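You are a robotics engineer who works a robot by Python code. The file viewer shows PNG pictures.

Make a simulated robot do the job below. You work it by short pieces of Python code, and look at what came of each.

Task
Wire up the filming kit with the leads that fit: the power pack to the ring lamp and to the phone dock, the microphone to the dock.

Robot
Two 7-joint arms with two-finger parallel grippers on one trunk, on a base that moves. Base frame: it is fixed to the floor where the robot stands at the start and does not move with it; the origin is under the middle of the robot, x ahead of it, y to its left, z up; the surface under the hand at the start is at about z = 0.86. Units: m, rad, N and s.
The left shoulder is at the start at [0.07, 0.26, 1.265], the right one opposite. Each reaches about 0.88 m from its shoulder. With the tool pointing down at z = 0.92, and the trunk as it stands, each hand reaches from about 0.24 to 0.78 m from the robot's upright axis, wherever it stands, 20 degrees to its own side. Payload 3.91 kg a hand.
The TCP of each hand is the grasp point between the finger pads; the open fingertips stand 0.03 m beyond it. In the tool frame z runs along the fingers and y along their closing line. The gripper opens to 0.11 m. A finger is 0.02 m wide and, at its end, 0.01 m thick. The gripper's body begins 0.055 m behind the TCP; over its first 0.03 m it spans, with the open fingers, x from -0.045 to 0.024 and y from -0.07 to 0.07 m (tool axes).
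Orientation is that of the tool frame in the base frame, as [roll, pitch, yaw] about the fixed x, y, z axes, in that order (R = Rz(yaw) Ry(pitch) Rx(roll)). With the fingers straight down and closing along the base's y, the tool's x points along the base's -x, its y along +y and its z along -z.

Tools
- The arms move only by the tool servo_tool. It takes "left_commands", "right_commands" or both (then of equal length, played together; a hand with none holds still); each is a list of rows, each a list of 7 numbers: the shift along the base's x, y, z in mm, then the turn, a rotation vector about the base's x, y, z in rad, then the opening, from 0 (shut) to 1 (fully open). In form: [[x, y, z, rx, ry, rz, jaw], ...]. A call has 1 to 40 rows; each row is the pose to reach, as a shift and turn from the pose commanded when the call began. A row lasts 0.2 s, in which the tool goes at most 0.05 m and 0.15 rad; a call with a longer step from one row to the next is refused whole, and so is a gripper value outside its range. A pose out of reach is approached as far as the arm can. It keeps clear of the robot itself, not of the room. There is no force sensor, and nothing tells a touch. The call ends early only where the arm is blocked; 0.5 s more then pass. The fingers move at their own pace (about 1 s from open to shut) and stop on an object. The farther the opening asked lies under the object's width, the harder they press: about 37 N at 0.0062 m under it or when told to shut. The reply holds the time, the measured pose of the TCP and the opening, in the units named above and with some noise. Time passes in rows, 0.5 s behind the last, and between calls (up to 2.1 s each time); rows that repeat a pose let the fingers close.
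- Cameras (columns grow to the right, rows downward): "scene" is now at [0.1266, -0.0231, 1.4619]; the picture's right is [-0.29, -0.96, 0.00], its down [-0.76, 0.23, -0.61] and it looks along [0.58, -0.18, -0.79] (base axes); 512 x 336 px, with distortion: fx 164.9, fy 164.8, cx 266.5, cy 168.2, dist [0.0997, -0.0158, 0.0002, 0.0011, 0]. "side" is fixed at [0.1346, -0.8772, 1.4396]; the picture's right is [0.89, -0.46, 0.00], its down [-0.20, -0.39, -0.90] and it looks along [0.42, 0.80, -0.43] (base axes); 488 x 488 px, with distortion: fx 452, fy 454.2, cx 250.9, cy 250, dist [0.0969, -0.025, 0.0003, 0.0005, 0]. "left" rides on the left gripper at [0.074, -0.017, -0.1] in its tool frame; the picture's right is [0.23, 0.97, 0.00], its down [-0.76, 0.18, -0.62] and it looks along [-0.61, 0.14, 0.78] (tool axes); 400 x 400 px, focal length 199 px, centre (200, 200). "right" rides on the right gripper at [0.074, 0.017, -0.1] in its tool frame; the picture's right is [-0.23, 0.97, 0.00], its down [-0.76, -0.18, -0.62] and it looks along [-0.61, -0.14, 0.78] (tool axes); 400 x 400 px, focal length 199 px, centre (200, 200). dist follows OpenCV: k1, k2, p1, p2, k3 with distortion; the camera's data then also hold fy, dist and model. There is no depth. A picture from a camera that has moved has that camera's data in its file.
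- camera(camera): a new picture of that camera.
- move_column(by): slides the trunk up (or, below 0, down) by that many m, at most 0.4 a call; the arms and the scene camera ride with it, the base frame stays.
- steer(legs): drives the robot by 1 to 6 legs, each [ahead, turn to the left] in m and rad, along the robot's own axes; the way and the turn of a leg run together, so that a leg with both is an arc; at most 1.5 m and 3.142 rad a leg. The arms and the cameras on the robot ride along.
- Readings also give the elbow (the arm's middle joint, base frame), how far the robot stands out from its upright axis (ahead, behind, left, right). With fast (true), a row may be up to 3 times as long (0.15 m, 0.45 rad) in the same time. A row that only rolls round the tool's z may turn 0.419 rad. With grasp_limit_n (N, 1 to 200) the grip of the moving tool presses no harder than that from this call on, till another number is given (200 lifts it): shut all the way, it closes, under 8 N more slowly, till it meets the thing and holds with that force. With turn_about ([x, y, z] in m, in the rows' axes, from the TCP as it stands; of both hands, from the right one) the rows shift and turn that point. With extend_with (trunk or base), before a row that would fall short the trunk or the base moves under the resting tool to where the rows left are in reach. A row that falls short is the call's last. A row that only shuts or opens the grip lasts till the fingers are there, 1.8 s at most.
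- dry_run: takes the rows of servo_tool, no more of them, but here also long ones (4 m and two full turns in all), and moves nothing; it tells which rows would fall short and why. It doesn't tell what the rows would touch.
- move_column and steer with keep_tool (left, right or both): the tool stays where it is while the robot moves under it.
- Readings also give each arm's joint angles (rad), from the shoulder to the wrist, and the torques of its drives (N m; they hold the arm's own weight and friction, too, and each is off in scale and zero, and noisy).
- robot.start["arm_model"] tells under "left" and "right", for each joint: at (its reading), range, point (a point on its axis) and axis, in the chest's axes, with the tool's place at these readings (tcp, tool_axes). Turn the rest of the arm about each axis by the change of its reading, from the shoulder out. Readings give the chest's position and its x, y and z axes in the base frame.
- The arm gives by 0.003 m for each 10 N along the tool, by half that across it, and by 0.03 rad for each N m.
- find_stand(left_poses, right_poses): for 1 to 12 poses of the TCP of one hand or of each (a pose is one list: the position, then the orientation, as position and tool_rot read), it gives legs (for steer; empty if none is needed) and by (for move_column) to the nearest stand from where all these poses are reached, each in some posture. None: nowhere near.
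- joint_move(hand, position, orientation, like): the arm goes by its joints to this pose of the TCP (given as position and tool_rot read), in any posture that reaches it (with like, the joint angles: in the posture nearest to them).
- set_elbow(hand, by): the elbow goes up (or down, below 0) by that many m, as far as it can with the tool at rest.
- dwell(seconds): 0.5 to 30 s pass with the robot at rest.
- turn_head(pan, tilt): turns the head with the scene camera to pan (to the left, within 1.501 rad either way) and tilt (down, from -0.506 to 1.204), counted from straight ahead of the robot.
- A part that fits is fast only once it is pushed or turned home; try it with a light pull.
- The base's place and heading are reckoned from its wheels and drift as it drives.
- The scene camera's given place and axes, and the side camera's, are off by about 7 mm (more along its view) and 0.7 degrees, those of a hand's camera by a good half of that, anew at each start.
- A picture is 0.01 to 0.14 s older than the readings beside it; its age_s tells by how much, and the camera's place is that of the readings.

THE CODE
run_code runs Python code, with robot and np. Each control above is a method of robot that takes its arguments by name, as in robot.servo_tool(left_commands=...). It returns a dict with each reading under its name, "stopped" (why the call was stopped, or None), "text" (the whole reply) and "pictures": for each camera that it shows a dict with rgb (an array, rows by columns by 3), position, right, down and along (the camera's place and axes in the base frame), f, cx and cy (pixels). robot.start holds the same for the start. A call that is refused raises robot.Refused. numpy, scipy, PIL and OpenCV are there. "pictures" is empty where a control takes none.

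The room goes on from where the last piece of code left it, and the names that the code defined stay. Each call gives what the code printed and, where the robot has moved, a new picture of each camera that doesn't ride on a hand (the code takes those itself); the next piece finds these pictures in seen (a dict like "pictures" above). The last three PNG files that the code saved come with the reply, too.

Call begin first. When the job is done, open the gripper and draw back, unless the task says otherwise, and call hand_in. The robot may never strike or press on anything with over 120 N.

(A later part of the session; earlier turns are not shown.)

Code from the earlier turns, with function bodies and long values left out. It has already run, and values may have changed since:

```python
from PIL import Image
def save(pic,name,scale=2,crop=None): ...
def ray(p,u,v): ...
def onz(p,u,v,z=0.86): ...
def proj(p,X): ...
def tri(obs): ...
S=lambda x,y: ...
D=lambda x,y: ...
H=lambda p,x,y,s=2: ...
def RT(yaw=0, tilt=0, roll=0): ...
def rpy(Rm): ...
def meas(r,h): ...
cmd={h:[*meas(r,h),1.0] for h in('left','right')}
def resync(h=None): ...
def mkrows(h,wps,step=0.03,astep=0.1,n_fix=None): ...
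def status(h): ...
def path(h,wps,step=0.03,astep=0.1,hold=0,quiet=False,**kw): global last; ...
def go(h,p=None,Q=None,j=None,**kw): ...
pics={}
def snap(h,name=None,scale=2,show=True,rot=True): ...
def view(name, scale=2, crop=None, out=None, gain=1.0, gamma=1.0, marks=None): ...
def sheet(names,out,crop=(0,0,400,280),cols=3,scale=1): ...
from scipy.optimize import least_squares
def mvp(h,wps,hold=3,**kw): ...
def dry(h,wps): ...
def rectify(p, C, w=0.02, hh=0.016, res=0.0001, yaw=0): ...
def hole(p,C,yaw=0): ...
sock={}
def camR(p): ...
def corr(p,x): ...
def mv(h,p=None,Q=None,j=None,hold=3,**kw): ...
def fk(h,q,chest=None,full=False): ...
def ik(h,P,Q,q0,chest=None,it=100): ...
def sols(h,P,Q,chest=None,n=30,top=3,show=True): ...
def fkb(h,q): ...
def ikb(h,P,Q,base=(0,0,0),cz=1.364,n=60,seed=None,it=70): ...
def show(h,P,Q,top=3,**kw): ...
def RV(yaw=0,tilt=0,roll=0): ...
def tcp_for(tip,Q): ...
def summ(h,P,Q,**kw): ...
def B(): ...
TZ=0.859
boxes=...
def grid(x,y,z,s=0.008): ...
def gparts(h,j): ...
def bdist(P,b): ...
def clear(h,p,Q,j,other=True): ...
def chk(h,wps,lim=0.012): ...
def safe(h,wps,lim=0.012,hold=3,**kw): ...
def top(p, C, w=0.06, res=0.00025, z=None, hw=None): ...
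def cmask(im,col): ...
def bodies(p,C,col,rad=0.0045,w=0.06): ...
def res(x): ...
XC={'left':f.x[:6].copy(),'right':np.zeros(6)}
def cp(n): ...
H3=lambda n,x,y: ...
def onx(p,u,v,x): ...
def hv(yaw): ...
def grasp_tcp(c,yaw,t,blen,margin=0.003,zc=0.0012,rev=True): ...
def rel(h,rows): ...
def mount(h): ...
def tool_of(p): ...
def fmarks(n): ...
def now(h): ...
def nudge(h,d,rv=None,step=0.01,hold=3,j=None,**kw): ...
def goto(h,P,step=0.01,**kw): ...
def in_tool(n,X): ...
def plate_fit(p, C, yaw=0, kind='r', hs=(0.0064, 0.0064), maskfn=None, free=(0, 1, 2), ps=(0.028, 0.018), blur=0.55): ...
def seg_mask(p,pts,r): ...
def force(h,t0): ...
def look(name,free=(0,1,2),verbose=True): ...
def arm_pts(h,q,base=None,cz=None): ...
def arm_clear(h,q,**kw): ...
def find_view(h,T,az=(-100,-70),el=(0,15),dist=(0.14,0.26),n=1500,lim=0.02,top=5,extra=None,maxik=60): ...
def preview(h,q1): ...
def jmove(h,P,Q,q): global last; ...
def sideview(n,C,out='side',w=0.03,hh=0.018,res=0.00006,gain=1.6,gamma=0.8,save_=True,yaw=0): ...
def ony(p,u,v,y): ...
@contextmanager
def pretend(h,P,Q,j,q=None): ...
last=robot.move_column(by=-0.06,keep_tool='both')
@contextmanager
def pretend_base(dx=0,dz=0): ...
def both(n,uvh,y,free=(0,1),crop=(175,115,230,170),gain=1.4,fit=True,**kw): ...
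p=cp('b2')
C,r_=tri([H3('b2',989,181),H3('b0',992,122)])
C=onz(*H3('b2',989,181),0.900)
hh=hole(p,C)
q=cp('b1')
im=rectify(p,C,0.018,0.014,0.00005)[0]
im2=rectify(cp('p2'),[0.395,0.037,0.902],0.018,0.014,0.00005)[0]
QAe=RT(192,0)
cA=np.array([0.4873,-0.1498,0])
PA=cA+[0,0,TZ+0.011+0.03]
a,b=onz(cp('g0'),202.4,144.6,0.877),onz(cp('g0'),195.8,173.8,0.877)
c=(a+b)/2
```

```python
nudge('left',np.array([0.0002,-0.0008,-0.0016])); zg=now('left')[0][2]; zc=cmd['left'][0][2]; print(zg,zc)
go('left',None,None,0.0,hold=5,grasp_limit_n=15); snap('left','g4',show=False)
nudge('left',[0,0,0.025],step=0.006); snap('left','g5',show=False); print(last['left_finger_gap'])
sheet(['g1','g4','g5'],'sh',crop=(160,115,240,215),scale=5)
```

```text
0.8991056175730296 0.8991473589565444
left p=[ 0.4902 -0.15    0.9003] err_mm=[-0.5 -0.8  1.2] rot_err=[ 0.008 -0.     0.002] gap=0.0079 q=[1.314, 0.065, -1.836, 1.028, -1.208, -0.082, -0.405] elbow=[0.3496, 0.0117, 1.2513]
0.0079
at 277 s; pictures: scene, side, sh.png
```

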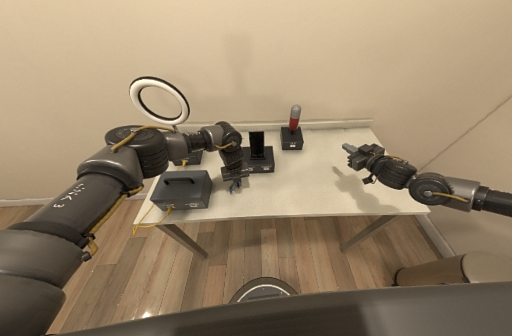

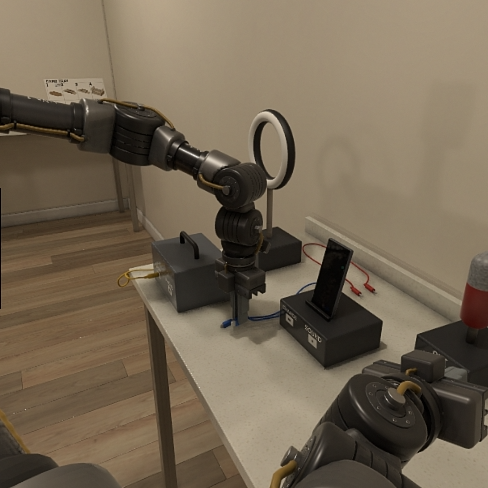

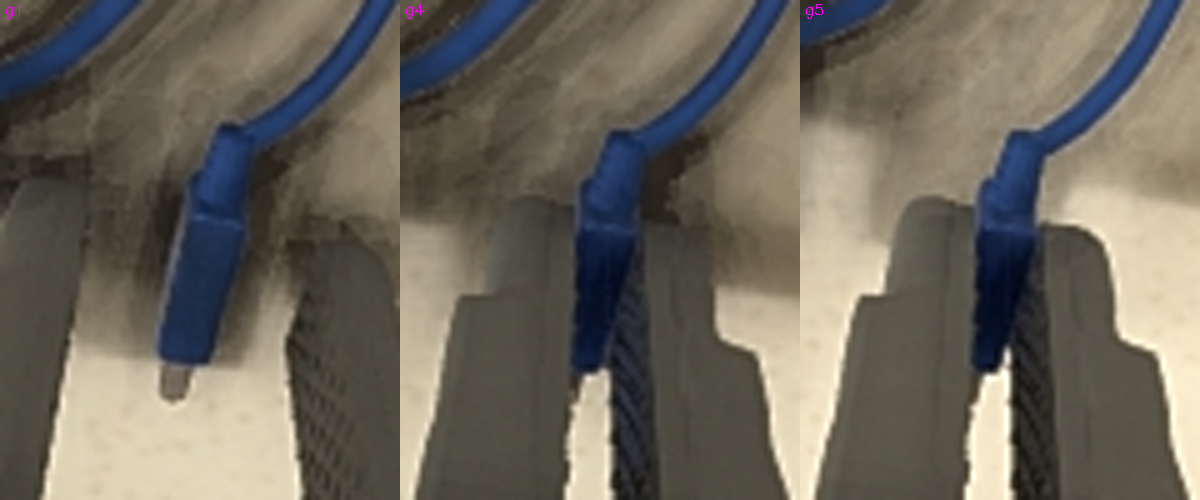

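```python
Qr=RT(-90,0,38); Pr=np.array([0.43,-0.27,TZ+0.0340+0.0008])
safe('left',[([0.46,-0.20,0.935],RT(225,0)),([0.44,-0.26,0.93],RT(268,0,10)),(Pr+[0,0,0.015],Qr)],lim=0.008,step=0.015,astep=0.08)
print(arm_clear('left',last['left_joint angles']))
goto('left',Pr+[0,0,0.004],step=0.003); goto('left',Pr,step=0.002)
snap('left','g6',show=False); view('g6',6,(120,90,280,230))
save(snap('side'),'a.png',8,(220,340,320,420))
```

```text
clear mm: [(20.0, 'fing/table'), (50.9, 'body/table'), (60.2, 'back/phone')]
dry: every row is in reach
left p=[ 0.4315 -0.2703  0.9075] err_mm=[ 1.5 -0.3 -1.3] rot_err=[-0.001  0.003 -0.004] gap=0.0079 q=[1.232, -0.117, -1.967, 1.48, -1.185, -0.963, 1.571] elbow=[0.3332, -0.0523, 1.2256]
(np.float64(0.13767840430140754), 'table')
at [ 0.4305 -0.2718  0.8979] err mm [ 0.5 -1.8  0.1] tq [20.0, -3.34, 6.75, 2.25, -0.09, -0.67, -0.04]
at [ 0.4294 -0.2694  0.893 ] err mm [-0.6  0.6 -0.8] tq [19.28, -2.83, 6.86, 2.31, -0.09, -0.68, -0.04]
at 286 s; pictures: scene, side, g6.png, a.png
```

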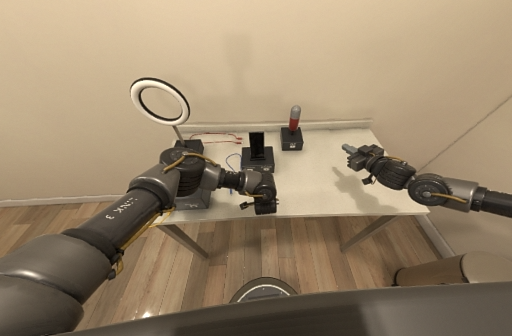

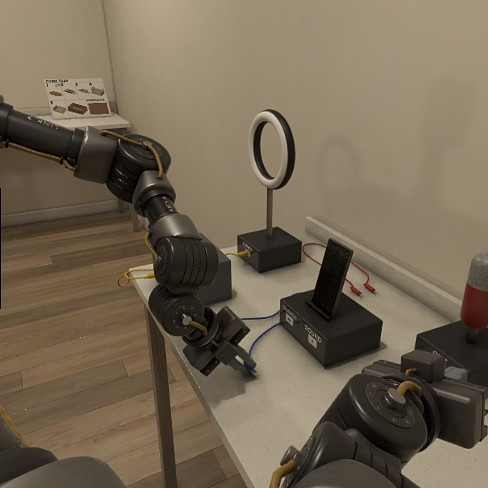

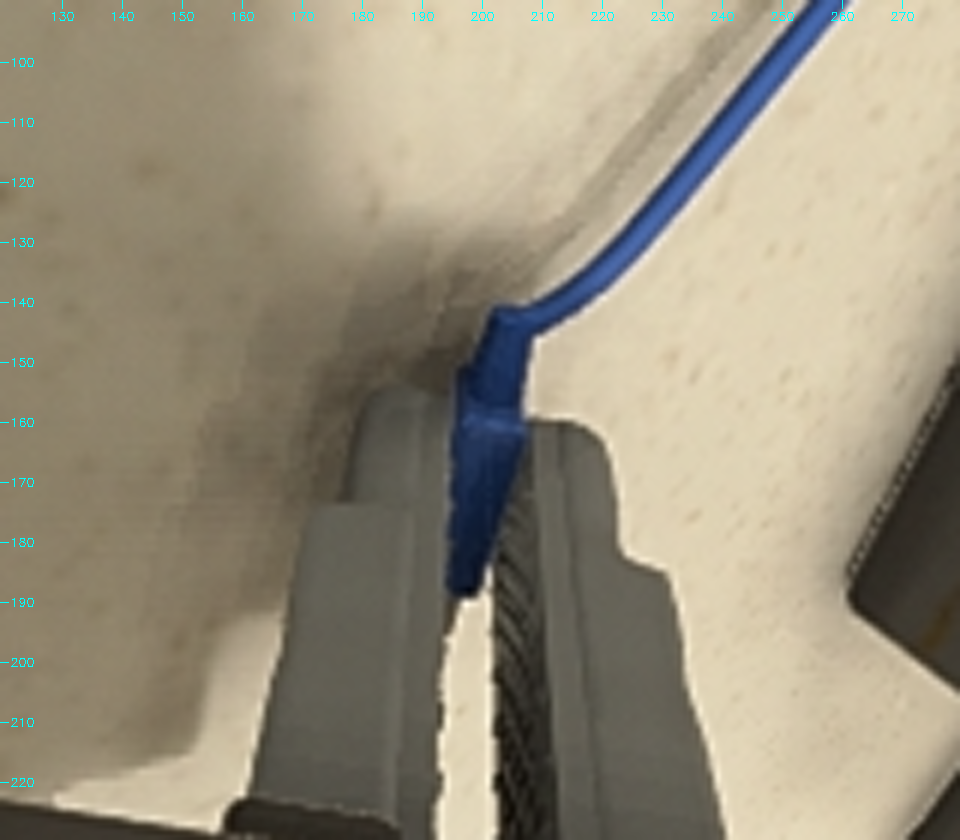

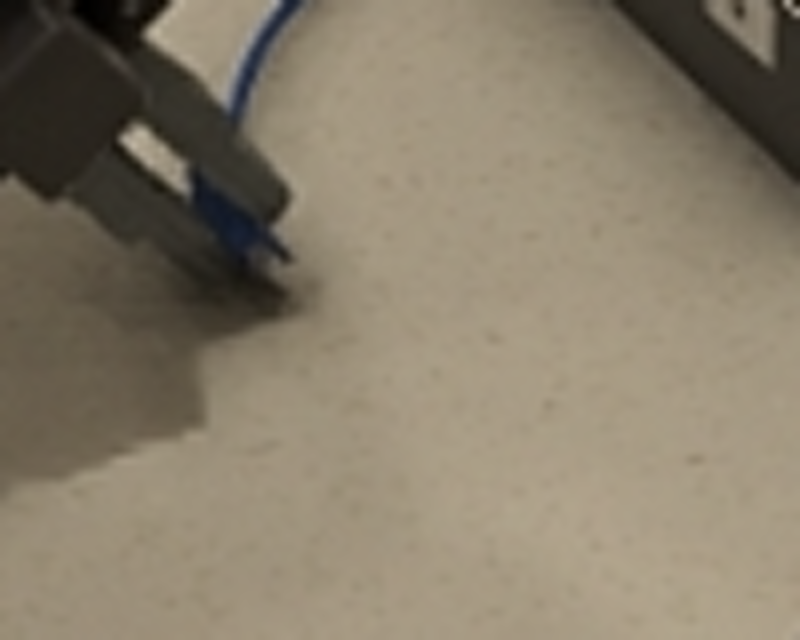

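```python
nudge('left',[0,0,0.0005],j=0.115,hold=3); print(last['left_finger_gap']); snap('left','g7',show=False)
nudge('left',[-0.008,0,0.003],step=0.002); snap('left','g8',show=False)
nudge('left',[-0.012,0,0.008],step=0.003); snap('left','g9',show=False)
sheet(['g7','g8','g9'],'sh',crop=(160,115,240,215),scale=5)
save(snap('side'),'a.png',8,(220,340,320,420))
```

```text
0.0131
at 290 s; pictures: scene, side, sh.png, a.png
```

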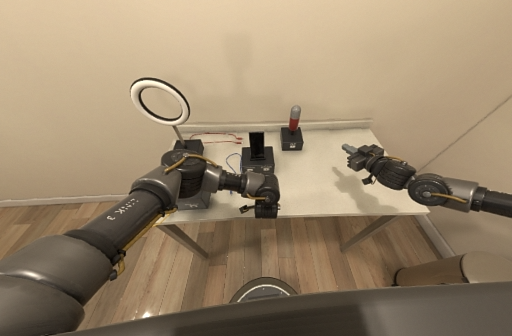

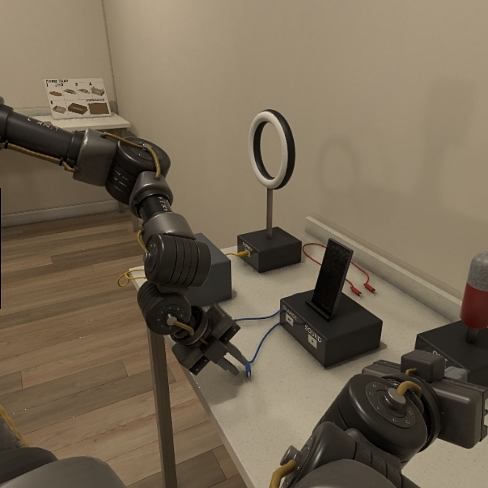

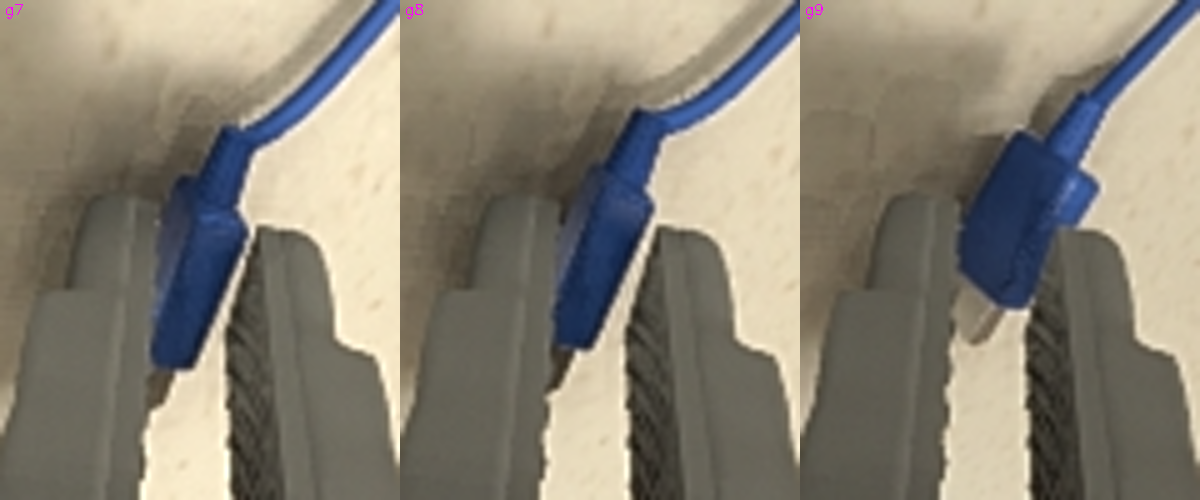

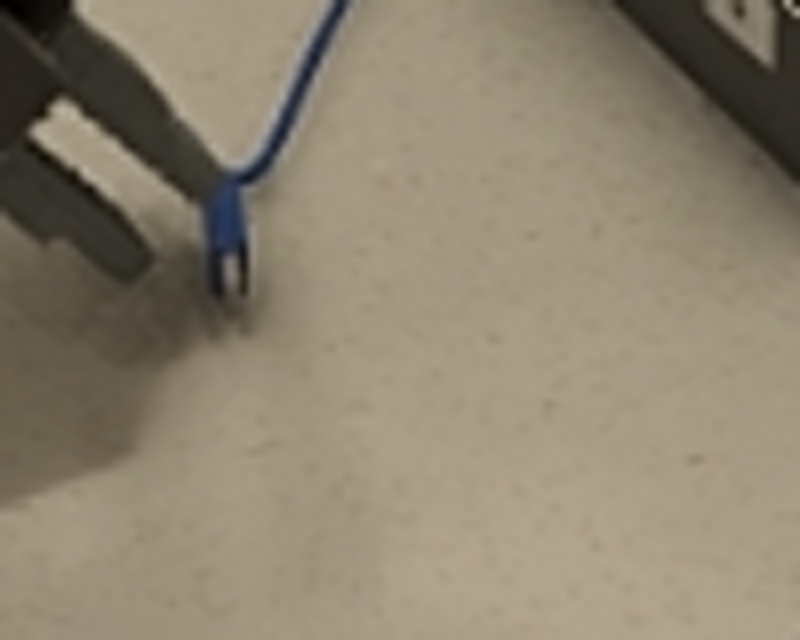

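```python
safe('left',[(cmd['left'][0]+[-0.01,0,0.04],None),([0.43,-0.25,0.97],RT(268,0,10)),([0.43,-0.25,0.96],RT(200,0),0.6),([0.42,-0.26,0.945],RV(0,25),0.6)],lim=0.008,grasp_limit_n=200)
snap('left','b3',show=False); view('b3',3,(0,0,400,270)); view('b3',10,(150,110,260,200),out='b2z')
```

```text
clear mm: [(26.1, 'fing/table'), (68.0, 'body/table'), (71.1, 'cam/phone')]
dry: every row is in reach
left p=[ 0.4203 -0.2613  0.9438] err_mm=[ 0.3 -1.3 -1.2] rot_err=[-0.001  0.001  0.004] gap=0.0657 q=[1.501, -0.168, -2.138, 1.593, -1.091, -0.51, 0.182] elbow=[0.3566, -0.066, 1.3174]
at 296 s; pictures: scene, side, b3.png, b2z.png
```

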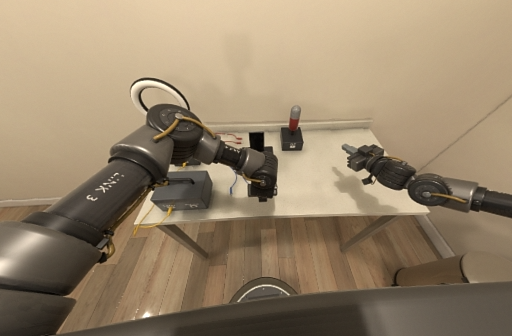

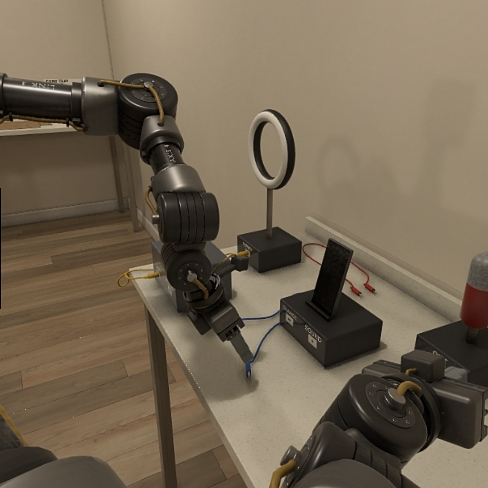

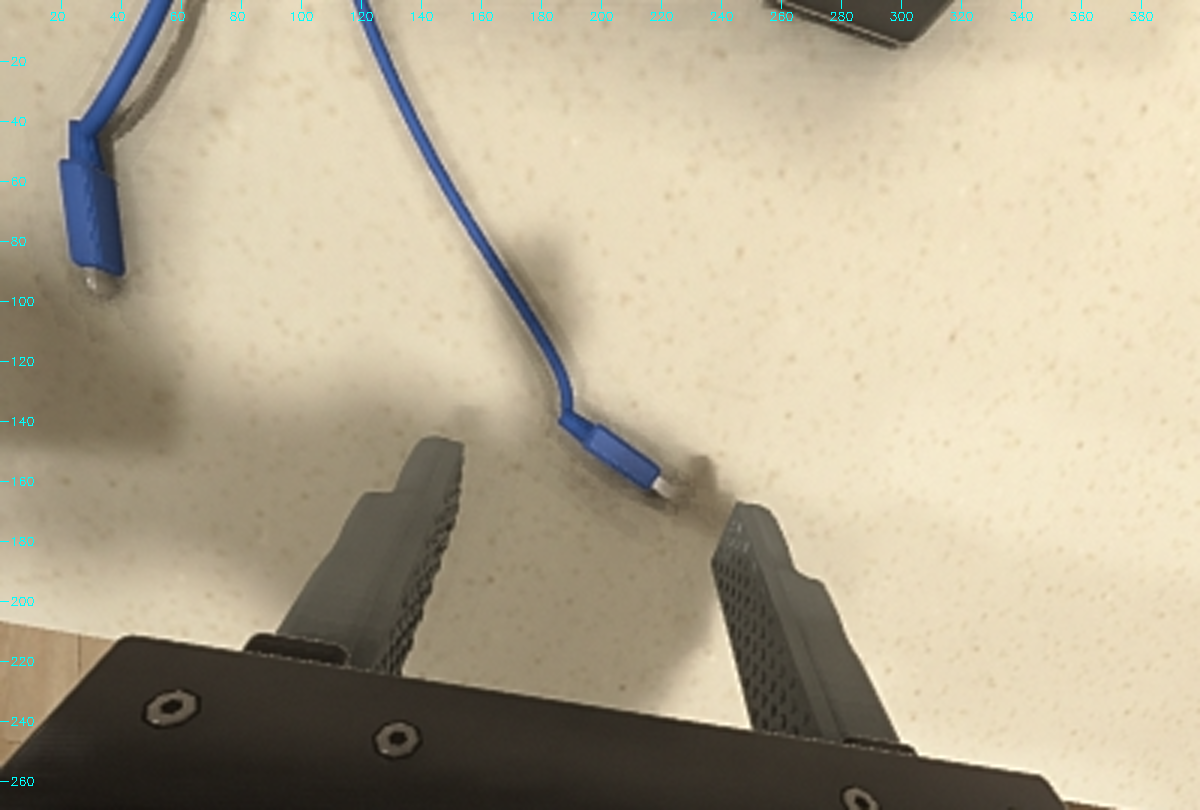

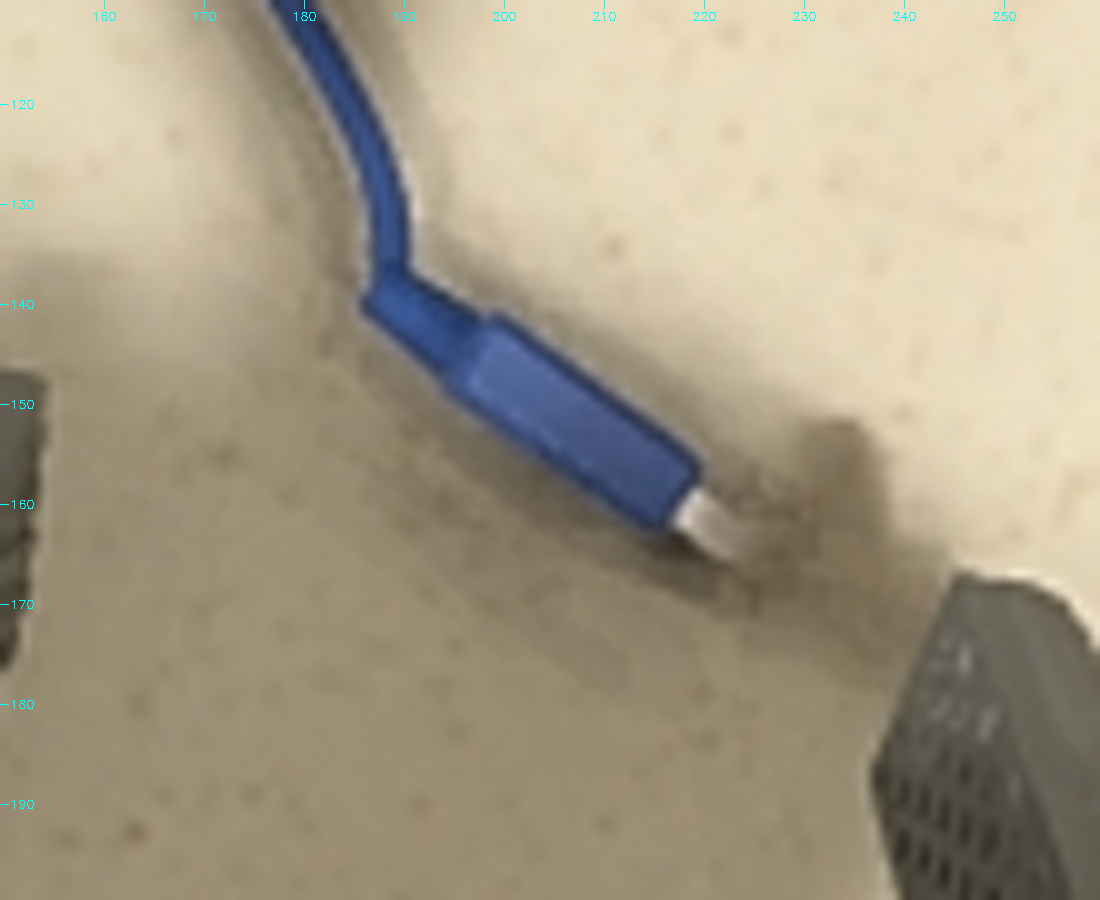

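```python
p=cp('b3'); a,b=onz(p,197.3,144.3,0.875),onz(p,217.6,159.6,0.875); hA=np.degrees(np.arctan2(*(b-a)[1::-1])); shA=b; print(a,b,hA)
safe('left',[([0.40,-0.15,1.05],RV(0,25)),([0.42,0.06,1.12],RV(0,25))],hold=0)
Qp=RV(hA,0); Pp=np.array([*(shA+hv(hA)*0.004)[:2],TZ+0.002+0.03])
show('right',Pp,Qp,**B())
for ro in (90,70):
    Qh=RV(0,0,ro); show('right',[0.46,-0.25,1.0],Qh,**B()); show('left',[0.43,-0.22,1.02],RV(0,30,ro-90),**B())
print(last['right_joint angles'])
```

```text
[ 0.449  -0.2599  0.875 ] [ 0.439  -0.2821  0.875 ] -114.14627639776742
clear mm: [(67.7, 'fing/table'), (68.4, 'fing/handle'), (79.0, 'fing/pack')]
dry: every row is in reach
left p=[0.4197 0.0607 1.1197] err_mm=[-0.3  0.7 -0.3] rot_err=[ 0.003 -0.003  0.003] gap=0.0657 q=[1.943, 0.798, -2.094, 2.217, -1.114, -0.368, -0.258] elbow=[0.2505, 0.2673, 1.4482]
right [ 0.4374 -0.2857  0.891 ] 
    0.41 [ 1.38  0.01 -2.06  1.28 -1.05 -0.05  1.76] [ 0.37 -0.48  1.27]
    0.15 [ 0.44 -0.14 -0.6   1.38  0.51 -1.85 -1.01] [ 0.18 -0.44  1.03]
right [0.46, -0.25, 1.0] 
    0.88 [ 0.94  0.47 -1.67  1.29  0.15  0.73 -0.57] [ 0.29 -0.65  1.15]
    0.82 [ 0.73  0.42 -1.09  1.25 -0.54  0.68 -1.01] [ 0.25 -0.64  1.1 ]
left [0.43, -0.22, 1.02] 
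    0.32 [ 1.69 -0.08 -2.13  1.84 -1.15 -0.53  0.33] [ 0.36 -0.04  1.39]
    0.17 [ 0.49  0.04 -0.86  1.9   0.04 -1.84 -2.35] [0.18 0.01 1.03]
right [0.46, -0.25, 1.0] 
    0.92 [ 1.07  0.52 -1.62  1.47 -0.26  0.4  -0.64] [ 0.31 -0.66  1.19]
    0.64 [ 0.78  0.44 -1.    1.41 -0.82  0.27 -0.97] [ 0.27 -0.64  1.12]
left [0.43, -0.22, 1.02] 
    0.56 [ 1.51  0.24 -1.93  1.96 -0.9  -0.74  0.03] [0.36 0.08 1.33]
    0.22 [ 0.21 -0.18 -0.43  1.99  0.04 -1.64 -2.68] [ 0.09 -0.07  1.  ]
    0.01 [ 0.48  0.02 -0.96  1.92  1.28 -1.71  2.99] [ 0.17 -0.01  1.03]
[0.853, 1.232, -1.475, 1.944, 0.332, -0.417, 1.009]
at 299 s; pictures: scene, side
```

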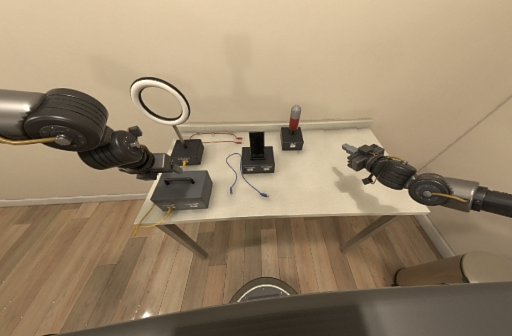

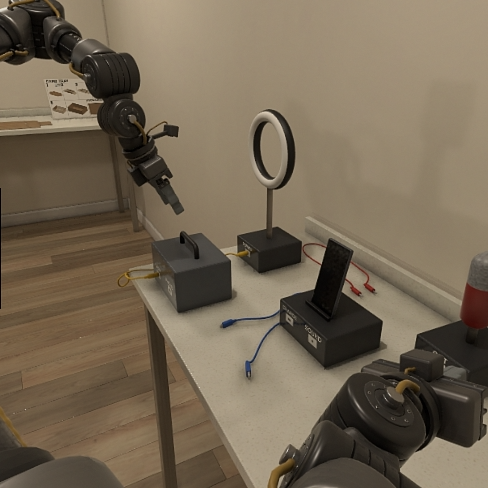

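```python
safe('right',[([0.46,-0.45,1.05],RV(-80,0,30),1.0),(Pp+[0,0,0.10],Qp,1.0),(Pp+[0,0,0.04],Qp,1.0)])
snap('right','r0',show=False); view('r0',5,(70,100,310,280),marks=fmarks('r0'))
keep=last['left_finger_gap']; last['left_finger_gap']=0.1099; view('y0',5,(90,100,330,280),marks=fmarks('y0')); last['left_finger_gap']=keep
```

```text
clear mm: [(42.0, 'fing/table'), (69.7, 'fing/dock'), (83.7, 'body/dock')]
dry: every row is in reach
right p=[ 0.439  -0.2865  0.9335] err_mm=[ 1.6 -0.8  2.5] rot_err=[-0.005  0.002  0.002] gap=0.1101 q=[1.445, 0.042, -1.977, 1.368, -1.15, -0.042, 1.794] elbow=[0.3751, -0.4868, 1.2958]
at 305 s; pictures: scene, side, r0.png, y0.png
```

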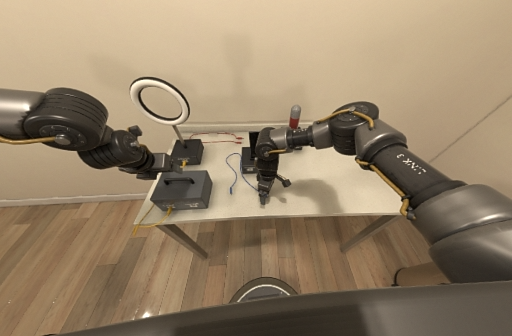

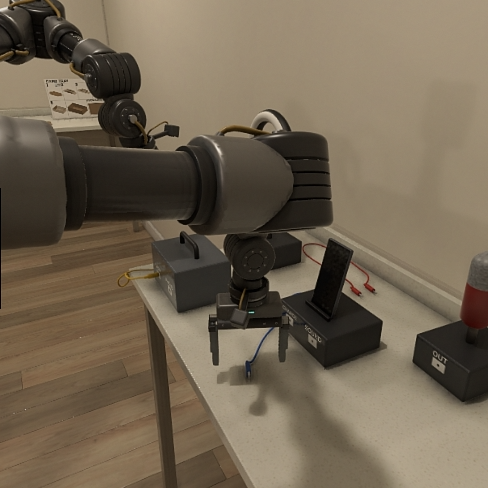

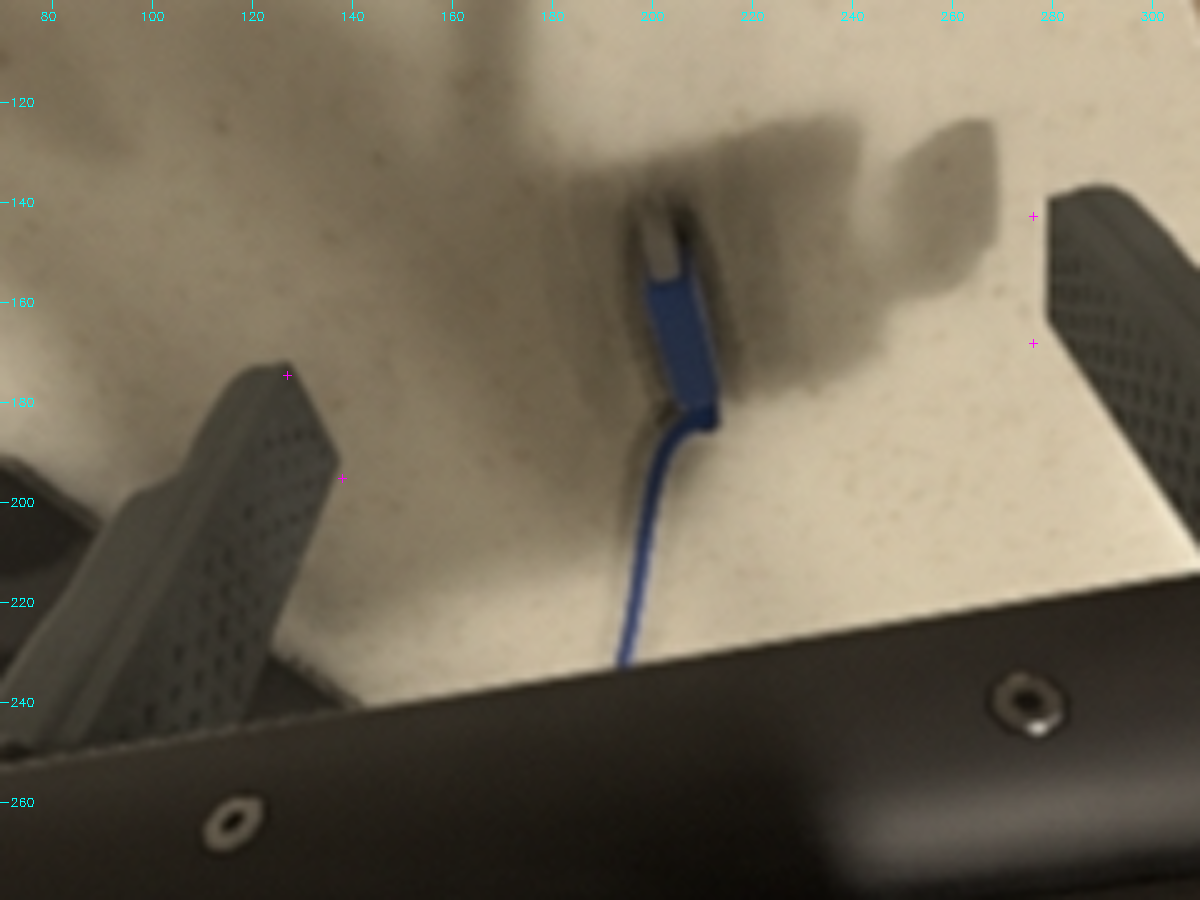

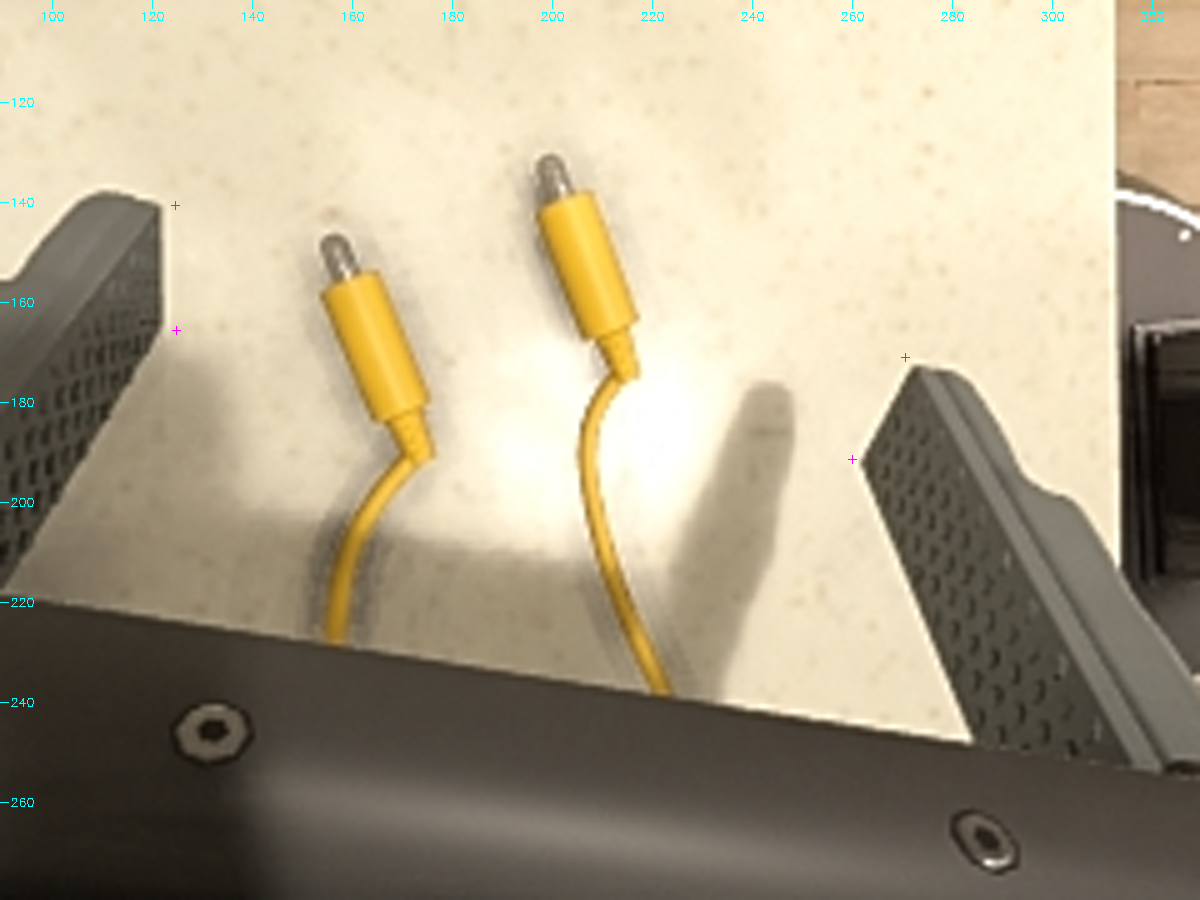

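```python
def on_tool(n,u,v,axis,val):
    P,Q=tool_of(pics[n]); o,d=ray(cp(n),u,v); o=Q.T@(o-P); d=Q.T@d; return o+d*(val-o[axis])/d[axis]
FL=np.array([on_tool('y0',u,v,2,0.03) for u,v in [(121.6,140.8),(122.0,165.0),(272.8,172.7),(261.8,191.8)]]); print(FL)
P,Q=tool_of(pics['r0']); FR=(FL*[1,-1,1])@Q.T+P; uvr=np.array([(279.2,139.3),(279.2,163.7),(127,172),(137.3,191.3)])
f=least_squares(lambda x:np.r_[(proj(corr(pics['r0'],x),FR)-uvr).ravel(),x[:3]/0.004*0.4,x[3:]/0.005*0.4],np.zeros(6),x_scale=0.001); print(f.x,f.fun.round(2)); XC['right']=f.x
a,b=onz(cp('r0'),208.7,181.2,0.875),onz(cp('r0'),203,155.6,0.875); print(a,b,np.degrees(np.arctan2(*(b-a)[1::-1])))
Pp=np.array([*(b+hv(hA)*0.0035)[:2],TZ+0.002+0.03])
go('right',None,None,0.25,quiet=True)
goto('right',Pp+[0,0,0.008],step=0.008); goto('right',Pp,step=0.003)
snap('right','r1',show=False); view('r1',8,(130,110,270,220),gain=1.3)
print(on_tool('r1',200,170,2,0.016))
```

```text
[[ 0.0094 -0.057   0.03  ]
 [-0.01   -0.057   0.03  ]
 [ 0.009   0.0573  0.03  ]
 [-0.0101  0.0566  0.03  ]]
[-0.0007  0.0032 -0.0017 -0.0005  0.0005 -0.0035] [ 0.18 -0.12 -0.25  0.03 -0.41  0.07  0.49  0.07 -0.07  0.32 -0.17 -0.04  0.04 -0.28]
[ 0.4515 -0.2565  0.875 ] [ 0.4399 -0.2815  0.875 ] -114.85861153479928
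at [ 0.438  -0.2841  0.8982] err mm [-0.4  0.6 -0.8] tq [24.0, 0.95, 5.69, -0.47, -0.34, 0.09, 0.28]
at [ 0.4391 -0.2859  0.8917] err mm [ 0.7 -1.2  0.7] tq [22.27, 0.54, 5.13, -0.2, -0.34, 0.25, 0.23]
[0.0059 0.0002 0.016 ]
at 310 s; pictures: scene, side, r1.png
```

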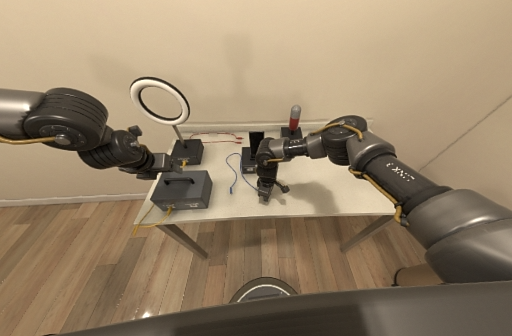

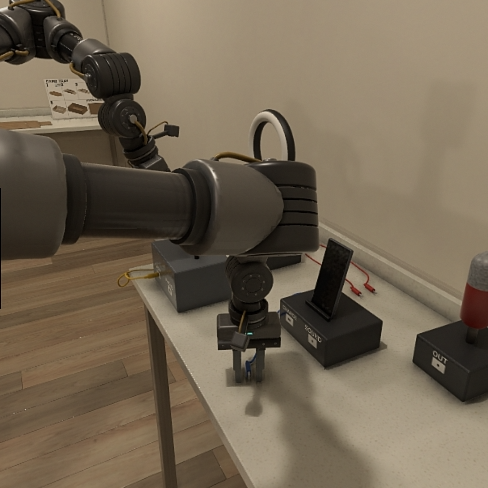

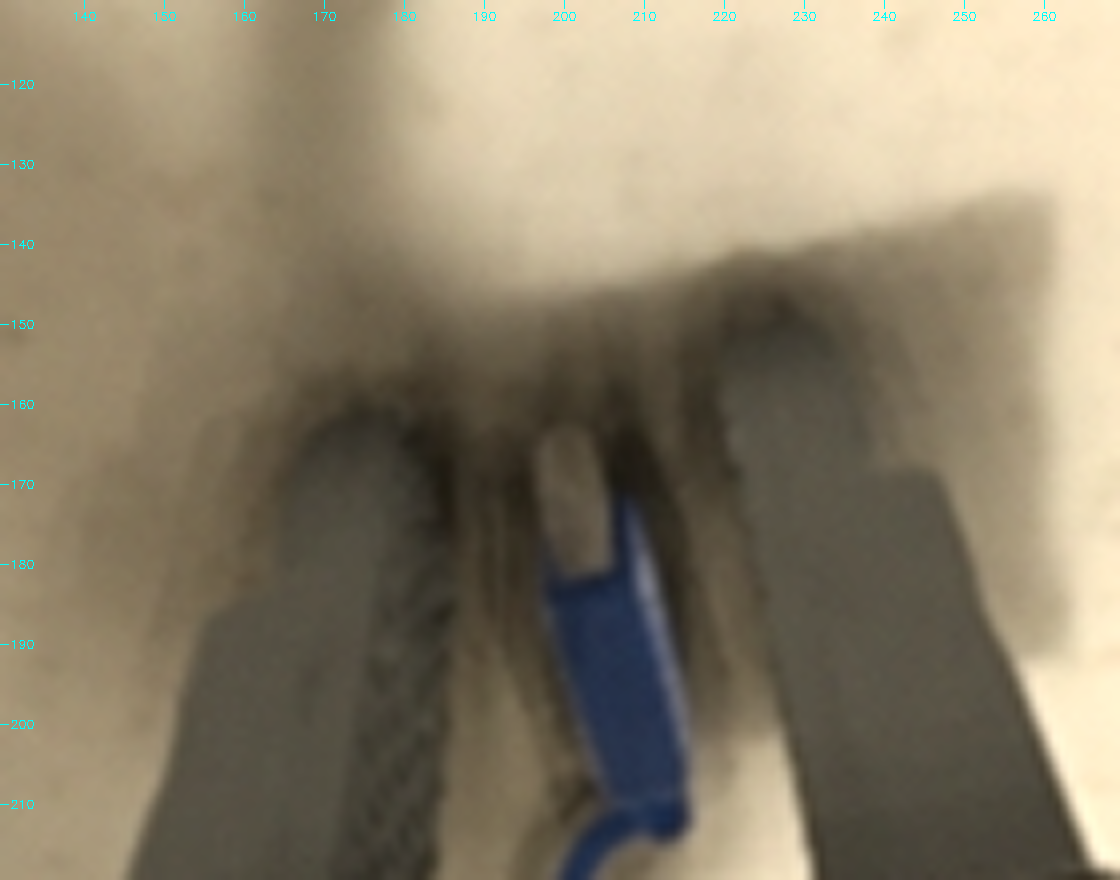

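```python
s=on_tool('r1',203.5,182.6,2,0.0165); print(s,on_tool('r1',210,210,2,0.0165))
Qc=cmd['right'][1]; d=Qc@np.array([s[0]+0.004,s[1],0]); print(d)
nudge('right',d); snap('right','r2',show=False); sA=on_tool('r2',203.5,182.6,2,0.0165)
go('right',None,None,0.0,hold=5,grasp_limit_n=20); snap('right','r3',show=False)
nudge('right',[0,0,0.03],step=0.006); snap('right','r4',show=False); print(last['right_finger_gap'])
sheet(['r2','r3','r4'],'sh',crop=(165,135,245,225),scale=5)
```

```text
[-0.005   0.0002  0.0165] [-0.0319 -0.0004  0.0165]
[0.0002 0.001  0.    ]
right p=[ 0.4389 -0.2849  0.8909] err_mm=[ 0.6 -0.8  2.5] rot_err=[-0.008  0.004  0.   ] gap=0.0082 q=[1.363, 0.01, -2.011, 1.258, -1.098, -0.066, 1.728] elbow=[0.3668, -0.4738, 1.2664]
0.0082
at 315 s; pictures: scene, side, sh.png
```

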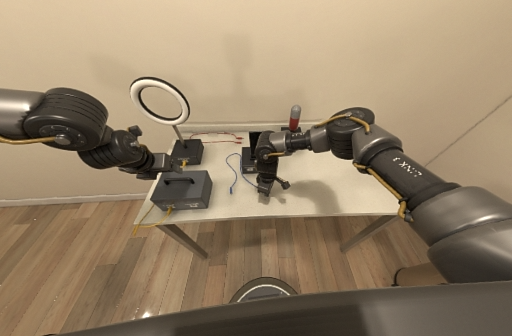

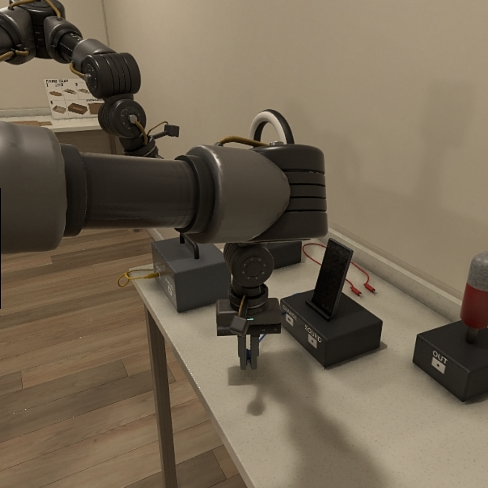

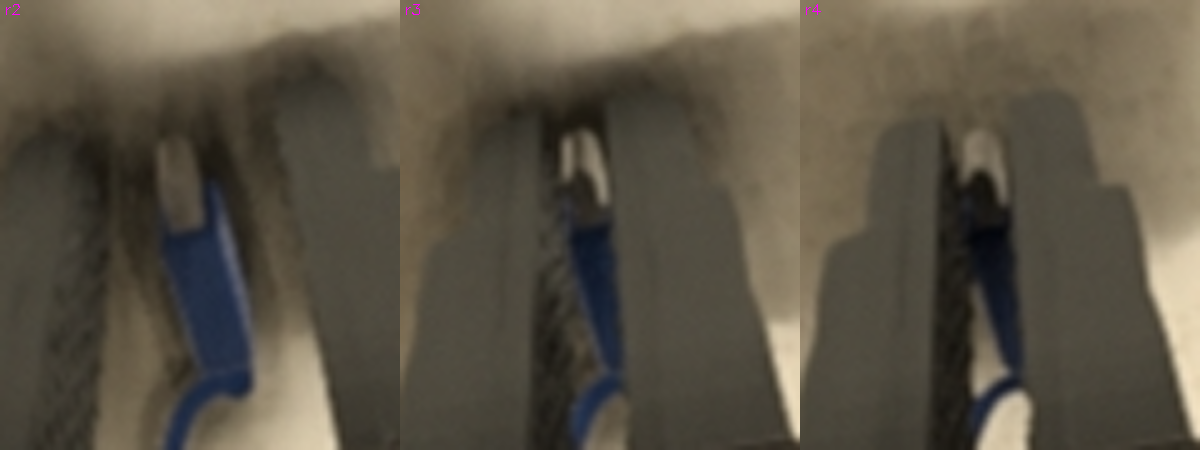

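```python
shR=np.array([-0.004,0,0.0245]); Qh=RV(0,0,80); S0=np.array([0.47,-0.23,0.985]); Ph=S0-Qh@shR
safe('right',[([0.44,-0.27,0.97],RV(-80,0)),([0.46,-0.25,0.99],RV(-20,0,30)),(Ph,Qh)],step=0.015,astep=0.08,lim=0.02); print(arm_clear('right',last['right_joint angles']))
QL=RV(0,30,-10)
def recv(S,QL,margin,depth,t):
    # tool pose: the finger's front corner lies margin behind the shoulder, its tip centre depth under the plug's axis
    F=QL@RV(0,t).T; tr=np.radians(t)
    return tcp_for(S+F@np.array([-margin-0.01*np.cos(tr),0,-depth]),QL)
PL=recv(S0,QL,0.009,0.005,30); print(PL)
safe('left',[([0.40,-0.08,1.13],QL,0.4),(PL-0.06*QL[:,2],QL,0.4)],lim=0.02)
snap('left','h0',show=False); view('h0',3,(0,0,400,270)); snap('right','h0v',show=False); view('h0v',2.5,(0,0,400,280))
```

```text
clear mm: [(38.0, 'fing/table'), (42.2, 'cam/dock'), (63.9, 'cam/phone')]
dry: every row is in reach
right p=[ 0.4751 -0.2559  0.992 ] err_mm=[ 1.1 -1.8  2.7] rot_err=[ 0.002 -0.007 -0.004] gap=0.0082 q=[1.127, 0.457, -1.96, 1.299, 0.276, 0.611, -0.428] elbow=[0.3189, -0.644, 1.1996]
(np.float64(0.09969108138804422), 'table')
[ 0.4373 -0.2264  1.0057]
clear mm: [(37.2, 'fing/otherhand'), (64.2, 'body/otherhand'), (94.3, 'fing/handle')]
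dry: every row is in reach
left p=[ 0.4091 -0.2167  1.056 ] err_mm=[ 1.8  0.6 -0.8] rot_err=[ 0.004 -0.004  0.   ] gap=0.0438 q=[1.717, 0.047, -2.028, 2.039, -1.14, -0.613, 0.4] elbow=[0.3607, 0.0124, 1.4042]
at 326 s; pictures: scene, side, h0.png, h0v.png
```

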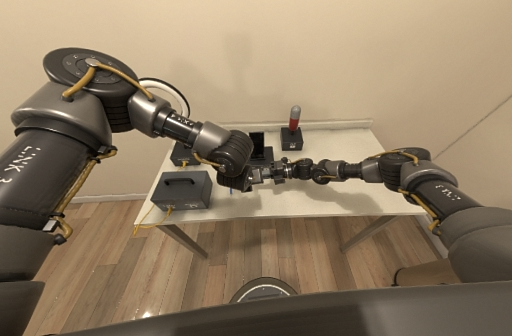

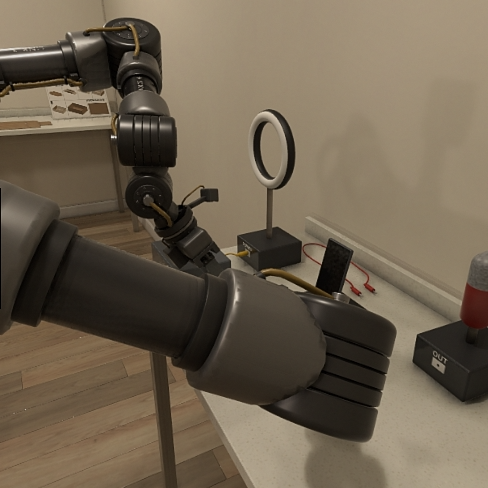

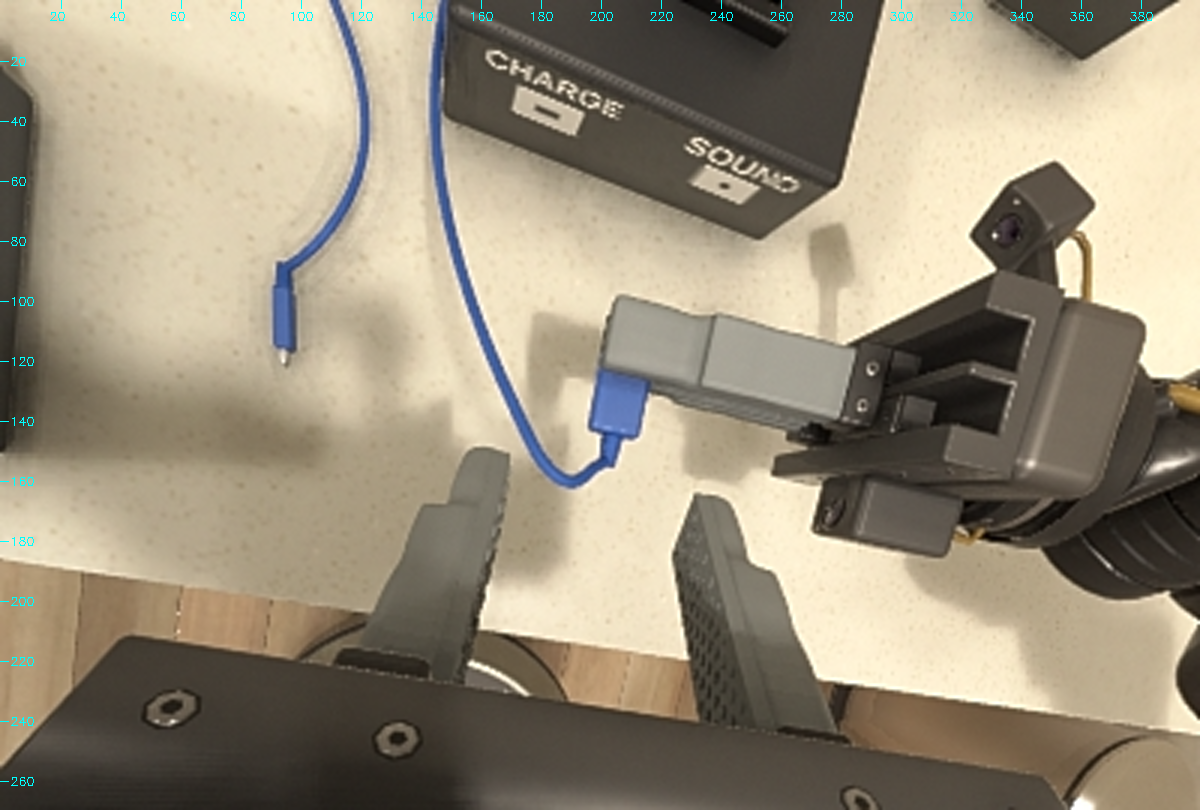

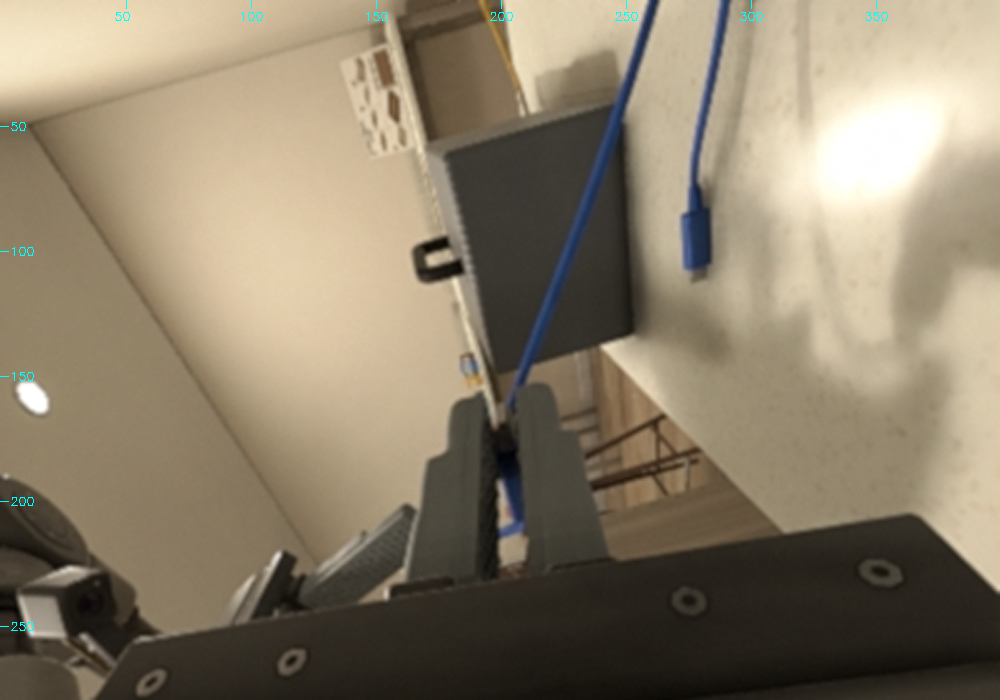

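```python
def on_plane(p,u,v,X0,n):
    o,d=ray(p,u,v); return o+d*((np.array(X0)-o)@n)/(d@n)
PRr,QRr=now('right'); S=PRr+QRr@shR; nrm=-QRr[:,1]*np.sign(-QRr[2,1]); print(S,nrm)
pts=[on_plane(*H3('h0',x,y),S+nrm*0.004,nrm) for x,y in [(596,370),(589,430),(648,378),(640,438)]]; print(np.array(pts))
rear=(pts[1]+pts[3])/2; print('rear',rear,'expected',S+nrm*0.004-QRr[:,0]*0.027, 'width',np.linalg.norm(pts[1]-pts[3]))
Sv=rear-nrm*0.004+QRr[:,0]*0.027
PL=recv(Sv,QL,0.009,0.005,30)
go('left',None,None,0.24,quiet=True)
goto('left',PL-0.02*QL[:,2],step=0.008)
snap('left','h1',show=False); view('h1',8,(130,110,270,220)); snap('right','h1v',show=False); view('h1v',8,(140,130,260,240),gain=1.3)
```

```text
[ 0.4708 -0.2317  0.9868] [-0.006   0.1763  0.9843]
[[ 0.4647 -0.2254  0.9896]
 [ 0.4463 -0.2267  0.9898]
 [ 0.4659 -0.2418  0.9926]
 [ 0.4473 -0.243   0.9927]]
rear [ 0.4468 -0.2348  0.9912] expected [ 0.4438 -0.2309  0.9905] width 0.016640917266988364
at [ 0.4297 -0.229   1.0237] err mm [-1.5  0.  -1.5] tq [20.53, 0.99, 7.03, 0.83, 0.02, -0.69, -0.03]
at 329 s; pictures: scene, side, h1.png, h1v.png
```

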